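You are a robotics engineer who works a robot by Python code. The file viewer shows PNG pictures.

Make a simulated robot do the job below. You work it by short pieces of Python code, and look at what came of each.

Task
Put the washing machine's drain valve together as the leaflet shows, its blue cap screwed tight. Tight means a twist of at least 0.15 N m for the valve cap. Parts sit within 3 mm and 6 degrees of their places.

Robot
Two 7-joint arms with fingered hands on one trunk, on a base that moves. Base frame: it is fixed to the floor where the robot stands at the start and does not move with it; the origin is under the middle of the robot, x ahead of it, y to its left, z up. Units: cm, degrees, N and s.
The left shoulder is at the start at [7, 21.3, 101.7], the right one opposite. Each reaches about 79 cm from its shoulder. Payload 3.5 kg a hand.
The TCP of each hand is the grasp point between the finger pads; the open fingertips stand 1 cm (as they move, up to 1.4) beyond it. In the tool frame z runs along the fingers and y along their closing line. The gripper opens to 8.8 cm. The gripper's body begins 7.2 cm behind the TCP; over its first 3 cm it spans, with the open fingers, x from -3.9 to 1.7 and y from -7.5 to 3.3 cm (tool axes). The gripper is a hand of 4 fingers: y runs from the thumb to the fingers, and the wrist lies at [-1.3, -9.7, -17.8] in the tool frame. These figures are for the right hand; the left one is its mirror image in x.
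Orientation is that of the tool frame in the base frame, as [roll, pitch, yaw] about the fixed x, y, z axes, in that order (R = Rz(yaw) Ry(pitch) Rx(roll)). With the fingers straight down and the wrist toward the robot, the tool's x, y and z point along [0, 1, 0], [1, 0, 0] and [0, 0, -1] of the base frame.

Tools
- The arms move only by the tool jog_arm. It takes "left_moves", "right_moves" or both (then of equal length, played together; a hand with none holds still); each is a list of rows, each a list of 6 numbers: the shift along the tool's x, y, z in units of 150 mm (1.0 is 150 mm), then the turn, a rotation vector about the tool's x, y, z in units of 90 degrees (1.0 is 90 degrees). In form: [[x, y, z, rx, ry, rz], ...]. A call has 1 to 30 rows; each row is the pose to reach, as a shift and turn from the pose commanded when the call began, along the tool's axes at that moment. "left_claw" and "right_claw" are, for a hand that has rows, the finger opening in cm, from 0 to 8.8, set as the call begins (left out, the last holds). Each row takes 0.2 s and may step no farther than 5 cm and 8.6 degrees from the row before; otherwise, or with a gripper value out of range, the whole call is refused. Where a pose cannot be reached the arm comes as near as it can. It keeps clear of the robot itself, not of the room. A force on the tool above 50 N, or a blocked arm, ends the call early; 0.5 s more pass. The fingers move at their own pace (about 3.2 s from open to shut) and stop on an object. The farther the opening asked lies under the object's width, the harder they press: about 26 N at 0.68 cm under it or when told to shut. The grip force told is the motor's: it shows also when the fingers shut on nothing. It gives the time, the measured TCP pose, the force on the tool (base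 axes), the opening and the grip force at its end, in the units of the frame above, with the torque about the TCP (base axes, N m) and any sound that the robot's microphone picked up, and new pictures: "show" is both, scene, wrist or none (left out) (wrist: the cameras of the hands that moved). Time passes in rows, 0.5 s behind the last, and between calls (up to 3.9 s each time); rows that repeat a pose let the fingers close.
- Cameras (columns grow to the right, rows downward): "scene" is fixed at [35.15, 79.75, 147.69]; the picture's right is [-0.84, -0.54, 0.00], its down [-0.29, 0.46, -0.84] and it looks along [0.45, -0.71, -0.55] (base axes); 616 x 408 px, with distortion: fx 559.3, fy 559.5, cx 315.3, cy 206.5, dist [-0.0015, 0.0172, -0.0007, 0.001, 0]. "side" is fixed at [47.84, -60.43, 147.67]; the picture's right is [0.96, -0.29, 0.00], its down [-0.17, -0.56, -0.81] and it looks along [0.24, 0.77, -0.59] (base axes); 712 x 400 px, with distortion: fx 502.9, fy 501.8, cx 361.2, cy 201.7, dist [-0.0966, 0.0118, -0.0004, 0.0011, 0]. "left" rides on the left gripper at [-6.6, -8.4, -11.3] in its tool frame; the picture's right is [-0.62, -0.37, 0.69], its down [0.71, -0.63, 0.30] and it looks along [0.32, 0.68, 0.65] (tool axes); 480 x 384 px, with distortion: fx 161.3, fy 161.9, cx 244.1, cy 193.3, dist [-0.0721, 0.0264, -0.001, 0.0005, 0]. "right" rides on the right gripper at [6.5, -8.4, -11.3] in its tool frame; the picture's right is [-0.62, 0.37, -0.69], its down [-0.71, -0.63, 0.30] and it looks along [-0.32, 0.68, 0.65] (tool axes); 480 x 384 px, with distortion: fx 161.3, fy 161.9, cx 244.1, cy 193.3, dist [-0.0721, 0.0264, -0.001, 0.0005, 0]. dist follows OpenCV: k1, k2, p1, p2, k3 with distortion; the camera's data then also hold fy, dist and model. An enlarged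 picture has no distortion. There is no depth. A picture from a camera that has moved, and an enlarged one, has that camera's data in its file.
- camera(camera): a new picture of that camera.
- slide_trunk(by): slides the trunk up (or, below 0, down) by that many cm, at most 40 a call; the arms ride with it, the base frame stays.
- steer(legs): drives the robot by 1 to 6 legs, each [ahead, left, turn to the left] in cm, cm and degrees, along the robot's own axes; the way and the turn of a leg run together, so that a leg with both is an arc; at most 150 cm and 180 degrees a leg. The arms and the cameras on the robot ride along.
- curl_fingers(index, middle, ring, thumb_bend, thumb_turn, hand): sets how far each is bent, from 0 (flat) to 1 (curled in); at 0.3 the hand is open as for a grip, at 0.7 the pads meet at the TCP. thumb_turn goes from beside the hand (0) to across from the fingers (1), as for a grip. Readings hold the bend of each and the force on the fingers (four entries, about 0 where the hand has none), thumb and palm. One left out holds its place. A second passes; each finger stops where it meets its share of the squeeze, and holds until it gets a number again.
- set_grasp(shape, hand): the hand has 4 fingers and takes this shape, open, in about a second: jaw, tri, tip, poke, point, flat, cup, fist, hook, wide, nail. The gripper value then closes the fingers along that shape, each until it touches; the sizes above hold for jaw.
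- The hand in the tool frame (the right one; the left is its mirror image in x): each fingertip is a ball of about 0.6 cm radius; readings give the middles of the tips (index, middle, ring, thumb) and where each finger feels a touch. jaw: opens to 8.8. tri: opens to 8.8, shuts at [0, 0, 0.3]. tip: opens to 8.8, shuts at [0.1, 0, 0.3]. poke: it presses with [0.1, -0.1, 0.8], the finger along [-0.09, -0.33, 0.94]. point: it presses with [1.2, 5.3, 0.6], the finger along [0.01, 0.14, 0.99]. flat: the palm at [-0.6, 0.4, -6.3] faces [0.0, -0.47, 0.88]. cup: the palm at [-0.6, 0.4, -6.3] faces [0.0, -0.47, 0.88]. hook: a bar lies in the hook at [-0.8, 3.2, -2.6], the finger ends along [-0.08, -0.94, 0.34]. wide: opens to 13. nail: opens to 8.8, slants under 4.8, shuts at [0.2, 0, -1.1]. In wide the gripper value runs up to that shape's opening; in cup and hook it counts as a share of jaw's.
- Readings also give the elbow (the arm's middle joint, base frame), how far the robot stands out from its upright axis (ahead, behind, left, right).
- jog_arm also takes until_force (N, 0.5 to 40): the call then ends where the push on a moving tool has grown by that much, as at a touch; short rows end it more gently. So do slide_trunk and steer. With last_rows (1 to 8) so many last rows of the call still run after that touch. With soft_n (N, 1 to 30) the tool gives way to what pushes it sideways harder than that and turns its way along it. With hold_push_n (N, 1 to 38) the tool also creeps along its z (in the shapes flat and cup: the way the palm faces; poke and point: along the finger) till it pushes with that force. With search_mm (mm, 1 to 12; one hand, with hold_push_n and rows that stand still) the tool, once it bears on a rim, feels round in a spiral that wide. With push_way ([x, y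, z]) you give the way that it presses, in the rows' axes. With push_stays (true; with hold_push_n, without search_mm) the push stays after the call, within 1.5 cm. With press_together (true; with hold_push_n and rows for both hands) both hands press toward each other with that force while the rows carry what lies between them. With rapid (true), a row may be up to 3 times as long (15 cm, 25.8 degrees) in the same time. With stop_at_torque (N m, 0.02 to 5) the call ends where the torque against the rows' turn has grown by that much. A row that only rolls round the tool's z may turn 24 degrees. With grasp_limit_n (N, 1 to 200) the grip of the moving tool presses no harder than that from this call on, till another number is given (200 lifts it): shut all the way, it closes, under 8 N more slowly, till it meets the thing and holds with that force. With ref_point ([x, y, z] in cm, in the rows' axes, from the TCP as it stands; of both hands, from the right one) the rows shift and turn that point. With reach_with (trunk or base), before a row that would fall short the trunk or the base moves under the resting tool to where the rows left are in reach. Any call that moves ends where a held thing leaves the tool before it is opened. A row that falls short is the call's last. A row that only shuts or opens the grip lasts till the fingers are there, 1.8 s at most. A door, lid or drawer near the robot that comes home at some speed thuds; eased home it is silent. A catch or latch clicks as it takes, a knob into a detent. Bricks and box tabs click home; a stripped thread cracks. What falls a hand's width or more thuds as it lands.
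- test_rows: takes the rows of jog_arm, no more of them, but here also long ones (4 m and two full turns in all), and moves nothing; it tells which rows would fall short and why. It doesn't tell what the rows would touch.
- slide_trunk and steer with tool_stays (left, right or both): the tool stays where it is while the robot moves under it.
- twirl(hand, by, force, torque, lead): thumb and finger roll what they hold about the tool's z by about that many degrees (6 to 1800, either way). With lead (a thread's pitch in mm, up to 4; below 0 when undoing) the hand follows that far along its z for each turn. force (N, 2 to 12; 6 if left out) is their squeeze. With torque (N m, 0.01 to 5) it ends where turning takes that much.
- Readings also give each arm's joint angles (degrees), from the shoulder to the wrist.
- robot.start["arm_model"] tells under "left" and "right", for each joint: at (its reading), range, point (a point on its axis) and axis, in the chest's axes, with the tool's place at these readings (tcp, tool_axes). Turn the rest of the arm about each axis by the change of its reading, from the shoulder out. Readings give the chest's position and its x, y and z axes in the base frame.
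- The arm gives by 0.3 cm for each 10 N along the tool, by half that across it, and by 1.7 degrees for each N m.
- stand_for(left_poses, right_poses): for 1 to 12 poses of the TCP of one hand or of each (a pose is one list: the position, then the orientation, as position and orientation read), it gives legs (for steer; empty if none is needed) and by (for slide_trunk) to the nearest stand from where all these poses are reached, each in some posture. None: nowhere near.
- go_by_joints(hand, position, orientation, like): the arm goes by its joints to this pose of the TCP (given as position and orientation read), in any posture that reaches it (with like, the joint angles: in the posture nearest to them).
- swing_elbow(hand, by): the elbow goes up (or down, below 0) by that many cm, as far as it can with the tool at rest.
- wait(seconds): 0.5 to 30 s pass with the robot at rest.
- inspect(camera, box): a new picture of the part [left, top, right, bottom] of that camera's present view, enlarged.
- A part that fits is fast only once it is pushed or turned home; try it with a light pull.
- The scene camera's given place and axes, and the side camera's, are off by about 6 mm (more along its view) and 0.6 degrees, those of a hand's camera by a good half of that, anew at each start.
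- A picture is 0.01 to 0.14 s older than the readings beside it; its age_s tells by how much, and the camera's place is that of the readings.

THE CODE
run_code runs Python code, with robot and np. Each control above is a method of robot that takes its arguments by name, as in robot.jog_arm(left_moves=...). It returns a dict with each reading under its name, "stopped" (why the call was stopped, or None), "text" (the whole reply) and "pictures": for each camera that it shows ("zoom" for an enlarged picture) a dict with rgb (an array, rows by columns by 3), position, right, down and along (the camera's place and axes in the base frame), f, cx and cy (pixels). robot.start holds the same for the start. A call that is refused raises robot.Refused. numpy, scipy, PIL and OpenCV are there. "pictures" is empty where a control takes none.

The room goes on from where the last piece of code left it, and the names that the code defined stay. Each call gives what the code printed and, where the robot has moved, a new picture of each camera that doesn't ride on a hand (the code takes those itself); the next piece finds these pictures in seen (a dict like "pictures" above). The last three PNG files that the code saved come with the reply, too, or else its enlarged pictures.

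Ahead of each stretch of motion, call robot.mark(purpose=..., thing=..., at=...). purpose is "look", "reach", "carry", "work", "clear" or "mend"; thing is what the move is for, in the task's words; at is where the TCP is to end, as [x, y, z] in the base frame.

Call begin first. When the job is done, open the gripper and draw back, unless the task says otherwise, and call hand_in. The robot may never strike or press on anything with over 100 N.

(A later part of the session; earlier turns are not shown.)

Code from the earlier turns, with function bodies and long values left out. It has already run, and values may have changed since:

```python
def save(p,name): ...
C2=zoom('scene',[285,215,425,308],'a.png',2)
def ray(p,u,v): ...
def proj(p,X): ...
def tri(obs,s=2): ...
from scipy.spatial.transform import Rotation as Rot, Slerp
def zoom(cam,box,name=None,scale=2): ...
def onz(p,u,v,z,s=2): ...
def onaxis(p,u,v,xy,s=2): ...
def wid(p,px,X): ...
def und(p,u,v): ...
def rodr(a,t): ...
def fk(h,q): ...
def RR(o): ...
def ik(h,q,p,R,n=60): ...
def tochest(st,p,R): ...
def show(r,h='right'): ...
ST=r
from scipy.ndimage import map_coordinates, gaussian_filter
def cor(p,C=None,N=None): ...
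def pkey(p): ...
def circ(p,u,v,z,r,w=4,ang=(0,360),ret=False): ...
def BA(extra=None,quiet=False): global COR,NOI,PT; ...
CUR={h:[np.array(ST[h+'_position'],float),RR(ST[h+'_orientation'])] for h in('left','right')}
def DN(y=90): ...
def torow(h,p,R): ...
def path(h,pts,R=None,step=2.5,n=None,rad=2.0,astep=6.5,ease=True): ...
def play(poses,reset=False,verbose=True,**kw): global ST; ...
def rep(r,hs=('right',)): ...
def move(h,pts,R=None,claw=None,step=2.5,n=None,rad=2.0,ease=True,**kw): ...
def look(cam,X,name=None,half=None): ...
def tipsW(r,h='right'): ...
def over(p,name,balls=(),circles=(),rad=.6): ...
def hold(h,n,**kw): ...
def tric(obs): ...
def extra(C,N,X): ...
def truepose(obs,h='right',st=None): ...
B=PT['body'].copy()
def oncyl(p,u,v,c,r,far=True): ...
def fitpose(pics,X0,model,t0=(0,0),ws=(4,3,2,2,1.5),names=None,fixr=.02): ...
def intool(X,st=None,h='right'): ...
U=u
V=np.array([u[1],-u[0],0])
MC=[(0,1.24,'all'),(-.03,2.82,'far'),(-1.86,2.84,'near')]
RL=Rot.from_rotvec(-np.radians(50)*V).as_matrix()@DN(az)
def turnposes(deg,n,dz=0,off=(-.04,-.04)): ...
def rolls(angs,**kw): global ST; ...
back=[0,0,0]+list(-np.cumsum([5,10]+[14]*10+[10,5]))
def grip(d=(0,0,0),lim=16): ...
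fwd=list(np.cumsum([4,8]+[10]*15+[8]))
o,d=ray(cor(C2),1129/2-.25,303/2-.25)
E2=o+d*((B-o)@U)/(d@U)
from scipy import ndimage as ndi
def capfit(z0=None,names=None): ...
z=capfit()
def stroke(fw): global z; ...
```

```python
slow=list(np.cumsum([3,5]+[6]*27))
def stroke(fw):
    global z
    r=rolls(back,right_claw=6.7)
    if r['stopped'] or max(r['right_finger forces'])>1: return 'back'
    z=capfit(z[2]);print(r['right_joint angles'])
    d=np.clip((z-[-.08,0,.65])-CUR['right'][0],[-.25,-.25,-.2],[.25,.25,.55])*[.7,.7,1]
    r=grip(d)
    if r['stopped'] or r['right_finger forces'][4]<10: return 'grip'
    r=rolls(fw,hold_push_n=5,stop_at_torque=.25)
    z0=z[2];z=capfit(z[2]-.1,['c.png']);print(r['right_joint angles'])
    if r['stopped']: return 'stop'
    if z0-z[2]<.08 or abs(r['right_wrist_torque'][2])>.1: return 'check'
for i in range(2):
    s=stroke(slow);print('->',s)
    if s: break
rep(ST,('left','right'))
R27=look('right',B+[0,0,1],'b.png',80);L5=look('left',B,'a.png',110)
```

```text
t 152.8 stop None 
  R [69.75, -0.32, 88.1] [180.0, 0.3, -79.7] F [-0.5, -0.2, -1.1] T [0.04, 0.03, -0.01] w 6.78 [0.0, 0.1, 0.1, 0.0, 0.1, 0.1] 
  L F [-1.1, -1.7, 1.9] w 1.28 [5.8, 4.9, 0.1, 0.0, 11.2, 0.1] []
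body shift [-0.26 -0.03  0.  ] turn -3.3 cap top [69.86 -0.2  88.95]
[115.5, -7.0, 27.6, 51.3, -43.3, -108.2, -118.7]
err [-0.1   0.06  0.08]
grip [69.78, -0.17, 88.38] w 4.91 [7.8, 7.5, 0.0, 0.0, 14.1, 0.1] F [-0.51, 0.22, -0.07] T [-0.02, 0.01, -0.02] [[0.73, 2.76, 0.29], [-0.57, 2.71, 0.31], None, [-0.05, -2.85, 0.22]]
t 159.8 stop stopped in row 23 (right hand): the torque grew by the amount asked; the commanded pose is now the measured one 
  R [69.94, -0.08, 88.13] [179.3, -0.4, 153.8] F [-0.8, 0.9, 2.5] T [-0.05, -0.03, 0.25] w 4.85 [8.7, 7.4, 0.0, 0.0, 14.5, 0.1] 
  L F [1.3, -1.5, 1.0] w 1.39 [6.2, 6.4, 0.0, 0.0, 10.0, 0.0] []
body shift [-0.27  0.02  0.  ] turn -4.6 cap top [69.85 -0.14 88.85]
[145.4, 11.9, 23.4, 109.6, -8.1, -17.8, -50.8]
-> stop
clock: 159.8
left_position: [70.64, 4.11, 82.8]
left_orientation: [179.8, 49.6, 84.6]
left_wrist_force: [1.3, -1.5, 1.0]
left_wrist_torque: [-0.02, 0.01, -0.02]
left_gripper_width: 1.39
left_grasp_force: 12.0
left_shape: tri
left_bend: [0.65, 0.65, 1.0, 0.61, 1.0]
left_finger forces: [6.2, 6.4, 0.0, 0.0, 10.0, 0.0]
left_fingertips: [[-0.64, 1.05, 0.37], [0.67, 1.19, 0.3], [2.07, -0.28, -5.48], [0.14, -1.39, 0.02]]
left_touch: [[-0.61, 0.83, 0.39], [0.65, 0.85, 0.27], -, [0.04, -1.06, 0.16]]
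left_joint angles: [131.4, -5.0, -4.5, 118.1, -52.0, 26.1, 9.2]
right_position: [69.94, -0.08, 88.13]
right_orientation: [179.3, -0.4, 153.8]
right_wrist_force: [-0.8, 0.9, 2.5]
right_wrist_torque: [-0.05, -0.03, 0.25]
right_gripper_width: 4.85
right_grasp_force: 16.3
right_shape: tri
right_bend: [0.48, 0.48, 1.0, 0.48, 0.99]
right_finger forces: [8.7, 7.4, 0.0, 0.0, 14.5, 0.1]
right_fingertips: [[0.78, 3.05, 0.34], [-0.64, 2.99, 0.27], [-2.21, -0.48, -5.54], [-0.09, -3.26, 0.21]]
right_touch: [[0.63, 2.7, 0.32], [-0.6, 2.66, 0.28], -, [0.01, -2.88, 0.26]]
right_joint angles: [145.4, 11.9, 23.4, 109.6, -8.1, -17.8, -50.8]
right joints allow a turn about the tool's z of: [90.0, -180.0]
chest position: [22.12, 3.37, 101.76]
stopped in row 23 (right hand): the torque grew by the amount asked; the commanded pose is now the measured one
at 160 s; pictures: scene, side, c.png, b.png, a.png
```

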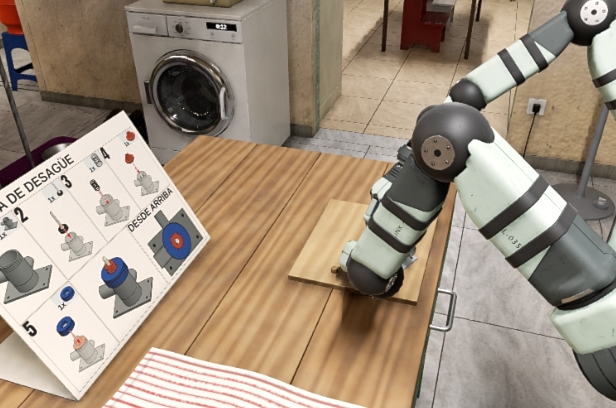

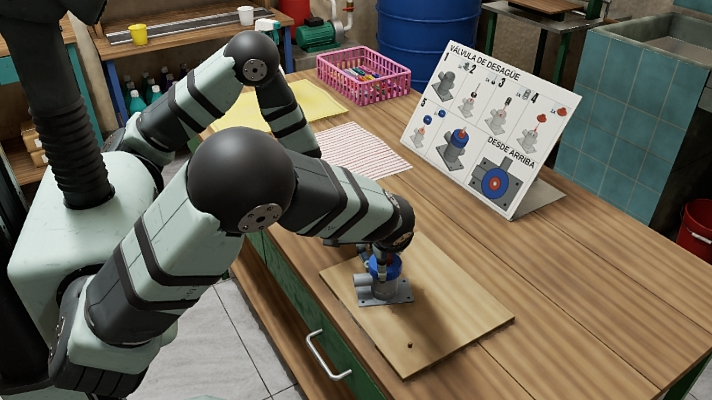

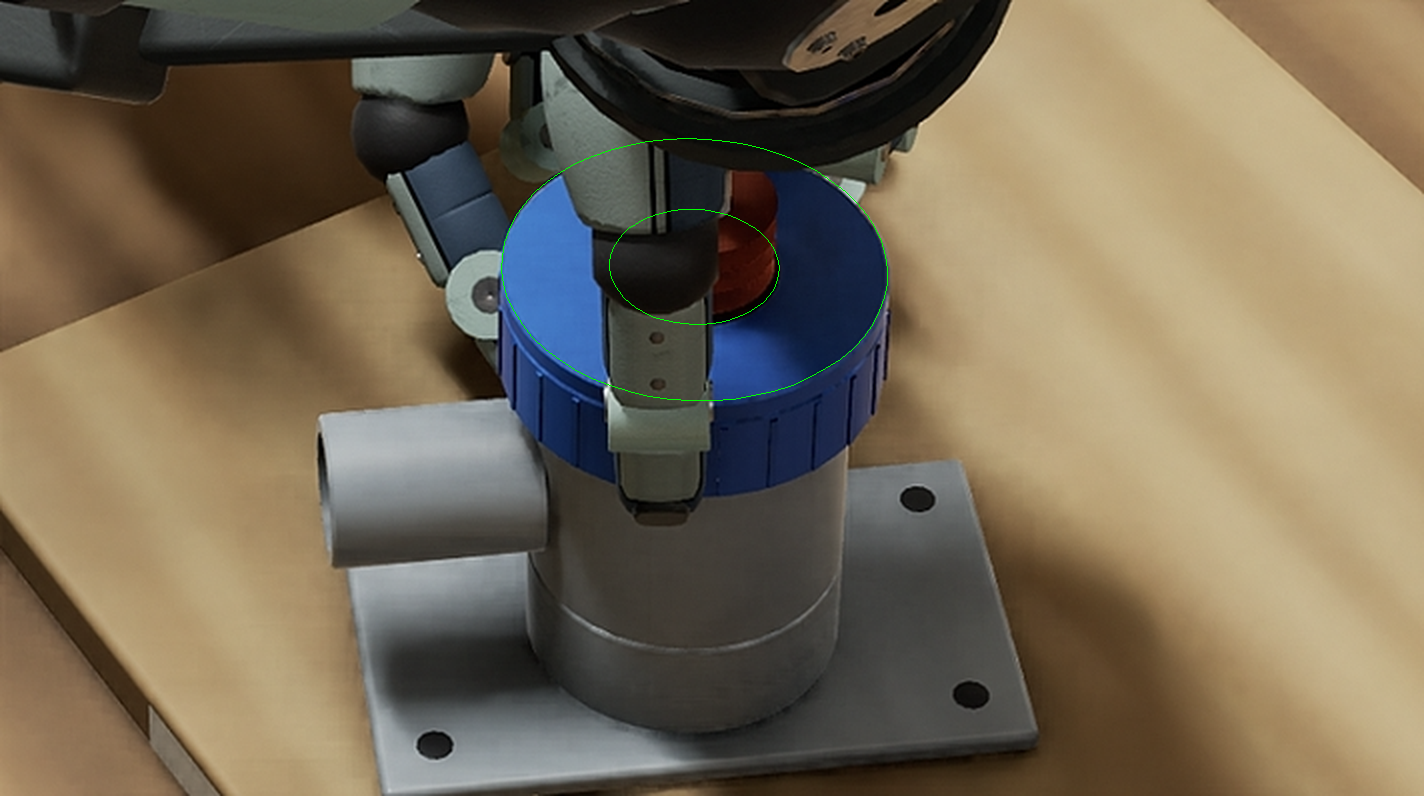

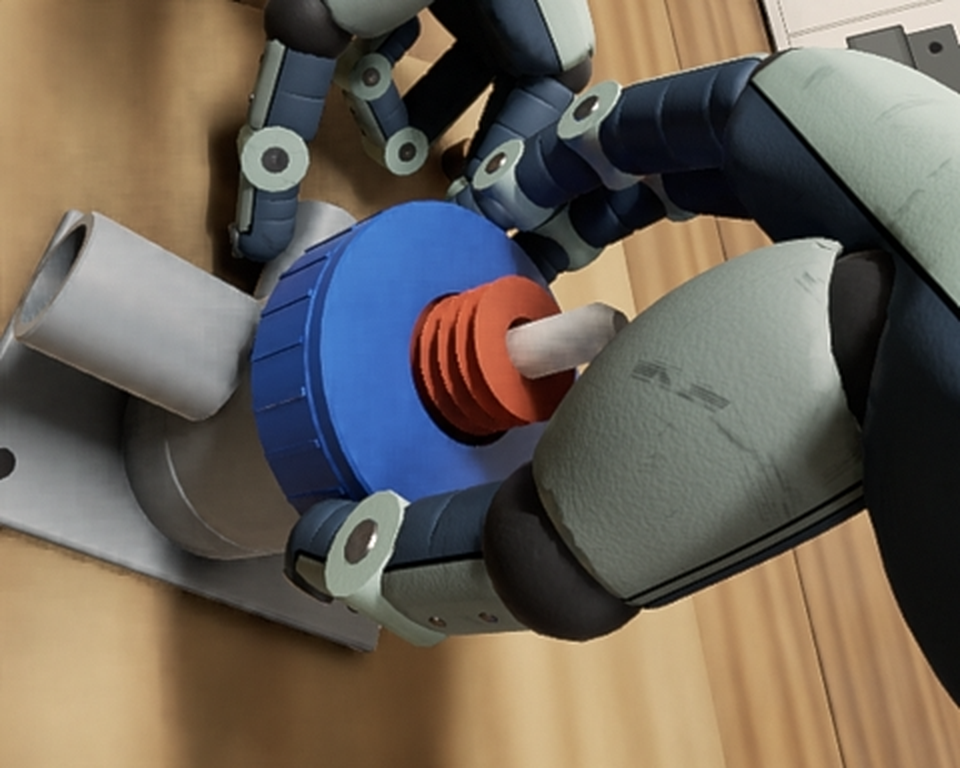

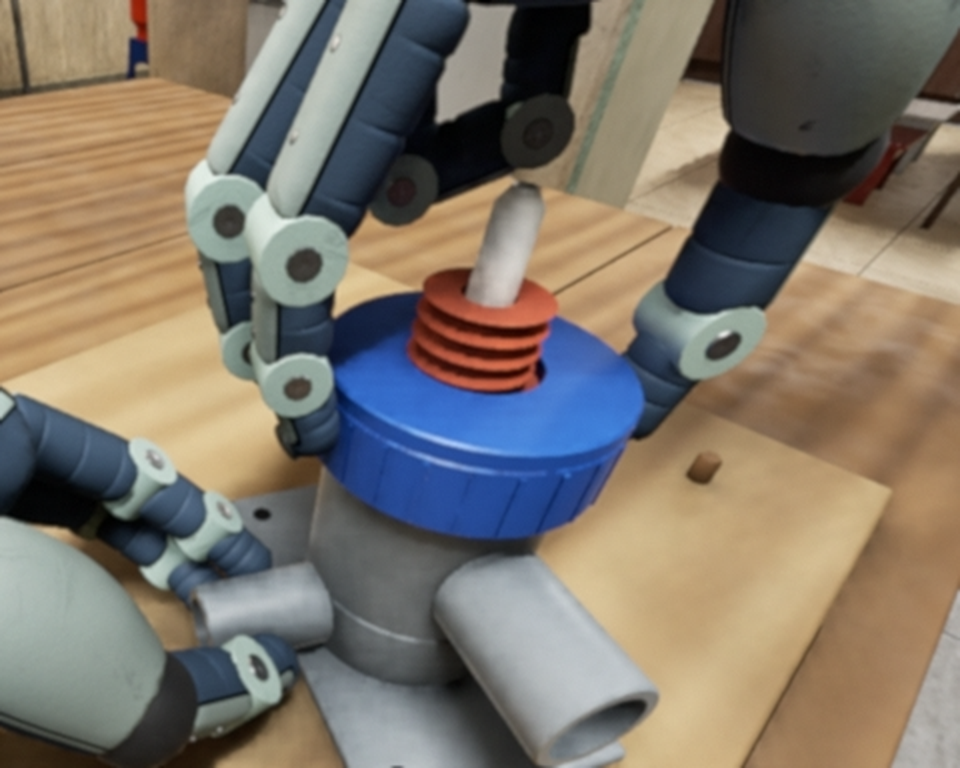

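```python
r=robot.wait(seconds=0.5);print(r['right_wrist_torque'],r['right_orientation'])
if r['right_wrist_torque'][2]>.19:
    ST=r
    for h in('left','right'): CUR[h]=[np.array(r[h+'_position'],float),RR(r[h+'_orientation'])]
    robot.mark(purpose='clear',thing='blue valve cap and valve body',at=[64,-10,100])
    r=play({h:[tuple(CUR[h])]*3 for h in('left','right')},right_claw=7.4,left_claw=3.4,verbose=False)
    print(r['stopped'],r['right_gripper_width'],r['left_gripper_width'],r['right_finger forces'],r['left_finger forces'])
    if r['right_gripper_width']>6.4 and r['left_gripper_width']>2.4:
        pr=CUR['right'][0].copy();pl=CUR['left'][0].copy()
        a=path('right',[pr+[0,0,9],[64,-12,102]],DN(110),n=16,rad=3)
        b=path('left',[pl-9*RL[:,2],[71,27,102]],Rot.from_rotvec(-np.radians(10)*V).as_matrix()@DN(88),n=16,rad=3)
        t=robot.test_rows(right_moves=[torow('right',*x) for x in a],left_moves=[torow('left',*x) for x in b]);print(t['text'])
        if 'every row is in reach' in t['text']: r=play({'right':a,'left':b})
SF=look('side',B-[0,0,1.5],'b.png');CF=look('scene',B-[0,0,1.5],'c.png')
```

```text
[-0.02, 0.01, 0.26] [179.3, -0.3, 153.6]
err [-0.03 -0.01 -0.04]
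err [ 0.01 -0.04 -0.02]
None 7.36 3.35 [0.0, 0.0, 0.1, 0.1, 0.1, 0.0] [0.0, 0.0, 0.0, 0.1, 0.0, 0.0]
every row is in reach
left fingertips at the last pose, as now bent (base frame): [[73.2, 26.2, 101.7], [73.3, 27.6, 101.5], [70.5, 29.9, 106.1], [68.6, 27.1, 101.7]]
right fingertips at the last pose, as now bent (base frame): [[67.7, -9.8, 101.7], [68.2, -11.1, 101.6], [64.0, -14.1, 106.7], [59.8, -13.4, 101.8]]
err [-0.12  0.23  0.01]
err [0.01 0.09 0.02]
clock: 166.4
left_position: [71.01, 27.09, 102.02]
left_orientation: [-179.3, 9.9, 88.0]
left_wrist_force: [0.1, 0.4, 0.5]
left_wrist_torque: [0.0, 0.01, 0.0]
left_gripper_width: 3.34
left_grasp_force: 0.0
left_shape: tri
left_bend: [0.54, 0.55, 0.95, 0.55, 1.0]
left_finger forces: [0.0, 0.0, 0.0, 0.0, 0.0, 0.0]
left_fingertips: [[-0.58, 2.37, 0.37], [0.75, 2.27, 0.27], [2.09, -0.53, -4.55], [0.01, -2.39, 0.31]]
left_joint angles: [167.0, -10.9, -32.8, 110.7, -43.9, -22.9, 7.7]
right_position: [63.88, -11.77, 102.01]
right_orientation: [179.9, 0.1, 109.7]
right_wrist_force: [-0.3, 0.3, -0.4]
right_wrist_torque: [-0.01, 0.02, 0.01]
right_gripper_width: 7.36
right_grasp_force: 0.0
right_shape: tri
right_bend: [0.36, 0.36, 0.95, 0.37, 0.98]
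right_finger forces: [0.0, 0.0, 0.0, 0.0, 0.0, 0.0]
right_fingertips: [[0.71, 4.32, 0.32], [-0.66, 4.27, 0.37], [-2.16, -0.59, -4.7], [-0.04, -4.41, 0.14]]
right_joint angles: [169.9, 38.5, 45.7, 125.3, 47.7, -21.6, -23.2]
left joints allow a turn about the tool's z of: [90.0, -20.0]
right joints allow a turn about the tool's z of: [110.0, -210.0]
chest position: [22.18, 3.3, 101.67]
at 166 s; pictures: scene, side, b.png, c.png
```

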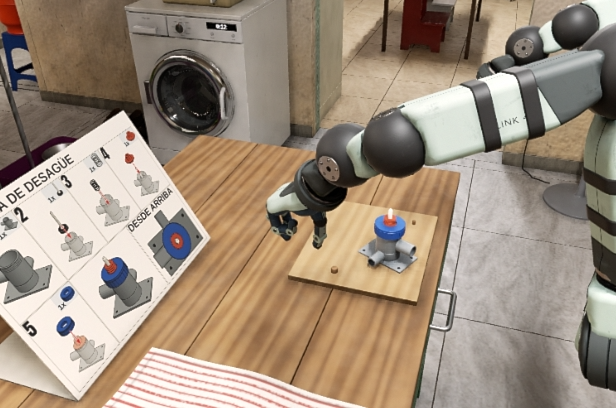

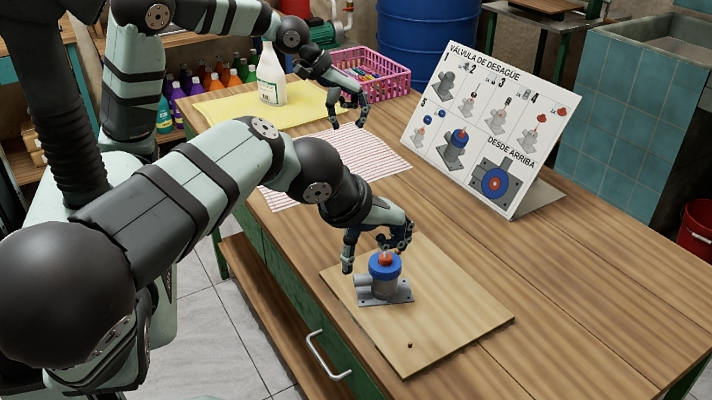

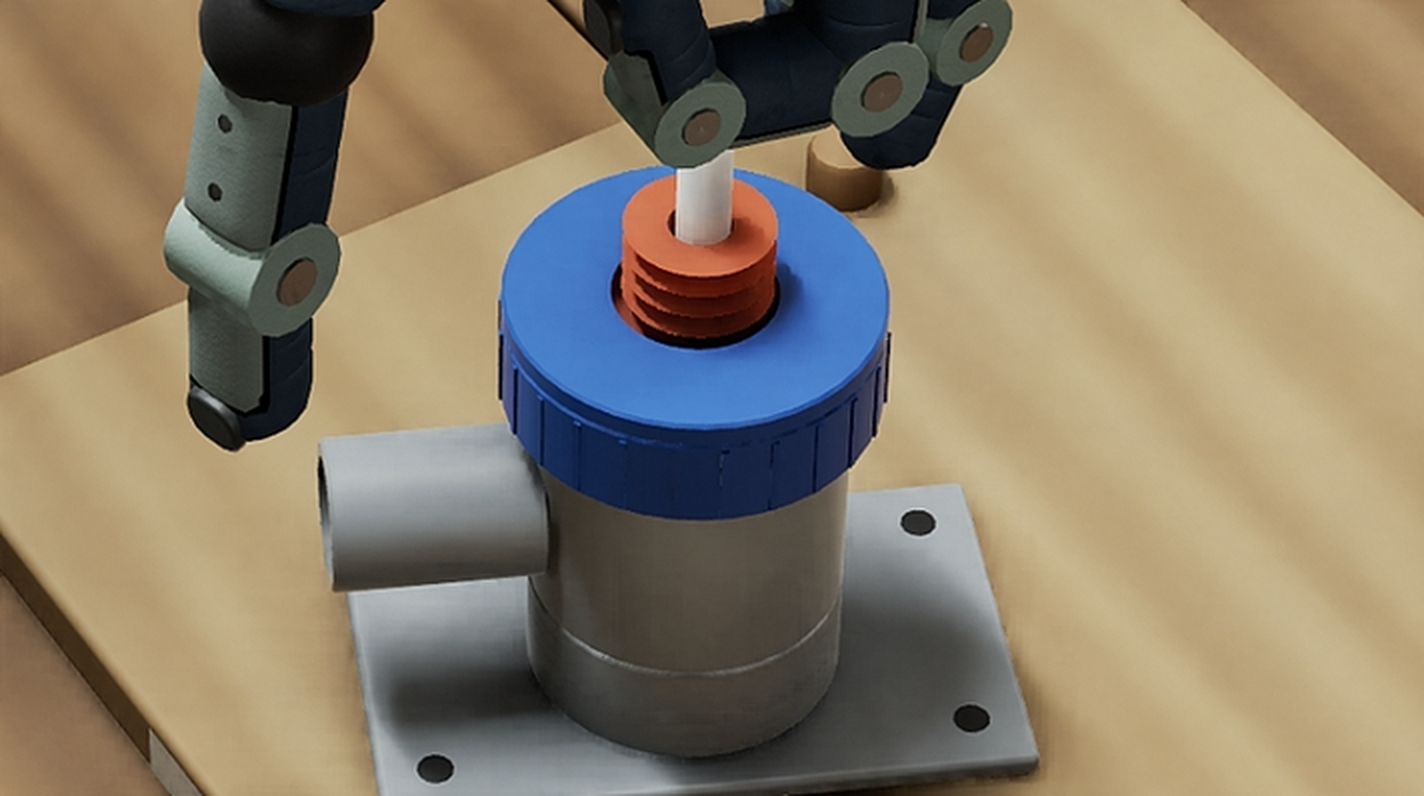

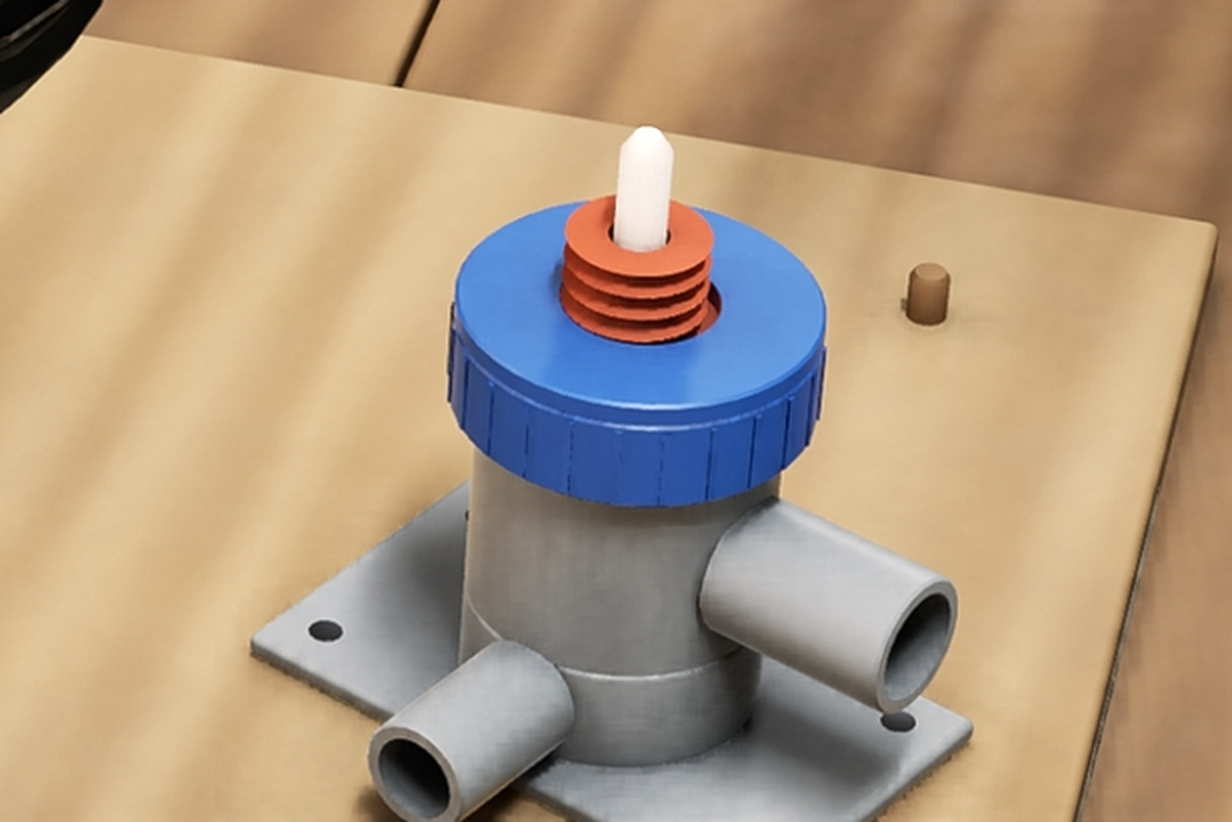

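```python
z=capfit()
print('cap');fitpose([SF,CF],z,MC,ws=(3,2,1.5))
print('bellows top',tric([(SF,700,224),(CF,639,235)]))
print('stem tip',onaxis(CF,647,132,z))
```

```text
body shift [-0.27  0.02  0.  ] turn -4.6 cap top [69.85 -0.14 88.87]
cap
top [69.85 -0.14 88.83] tilt about x,y [0.04 0.17] r [1.24 2.83 2.83] h [ 0.   -0.05 -1.87] hand off [0. 0. 0.] mad 0.68
bellows top (array([ 6.992e+01, -5.000e-02,  9.004e+01]), [0.01, 0.01])
stem tip [69.94328541 -0.10260256 91.86739213]
at 166 s; pictures: 276_zoom.png
```

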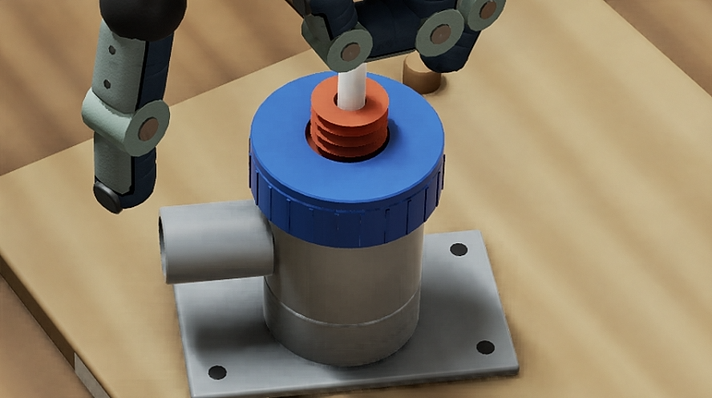

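Request:
hand_in()

```text
Handed in.
```

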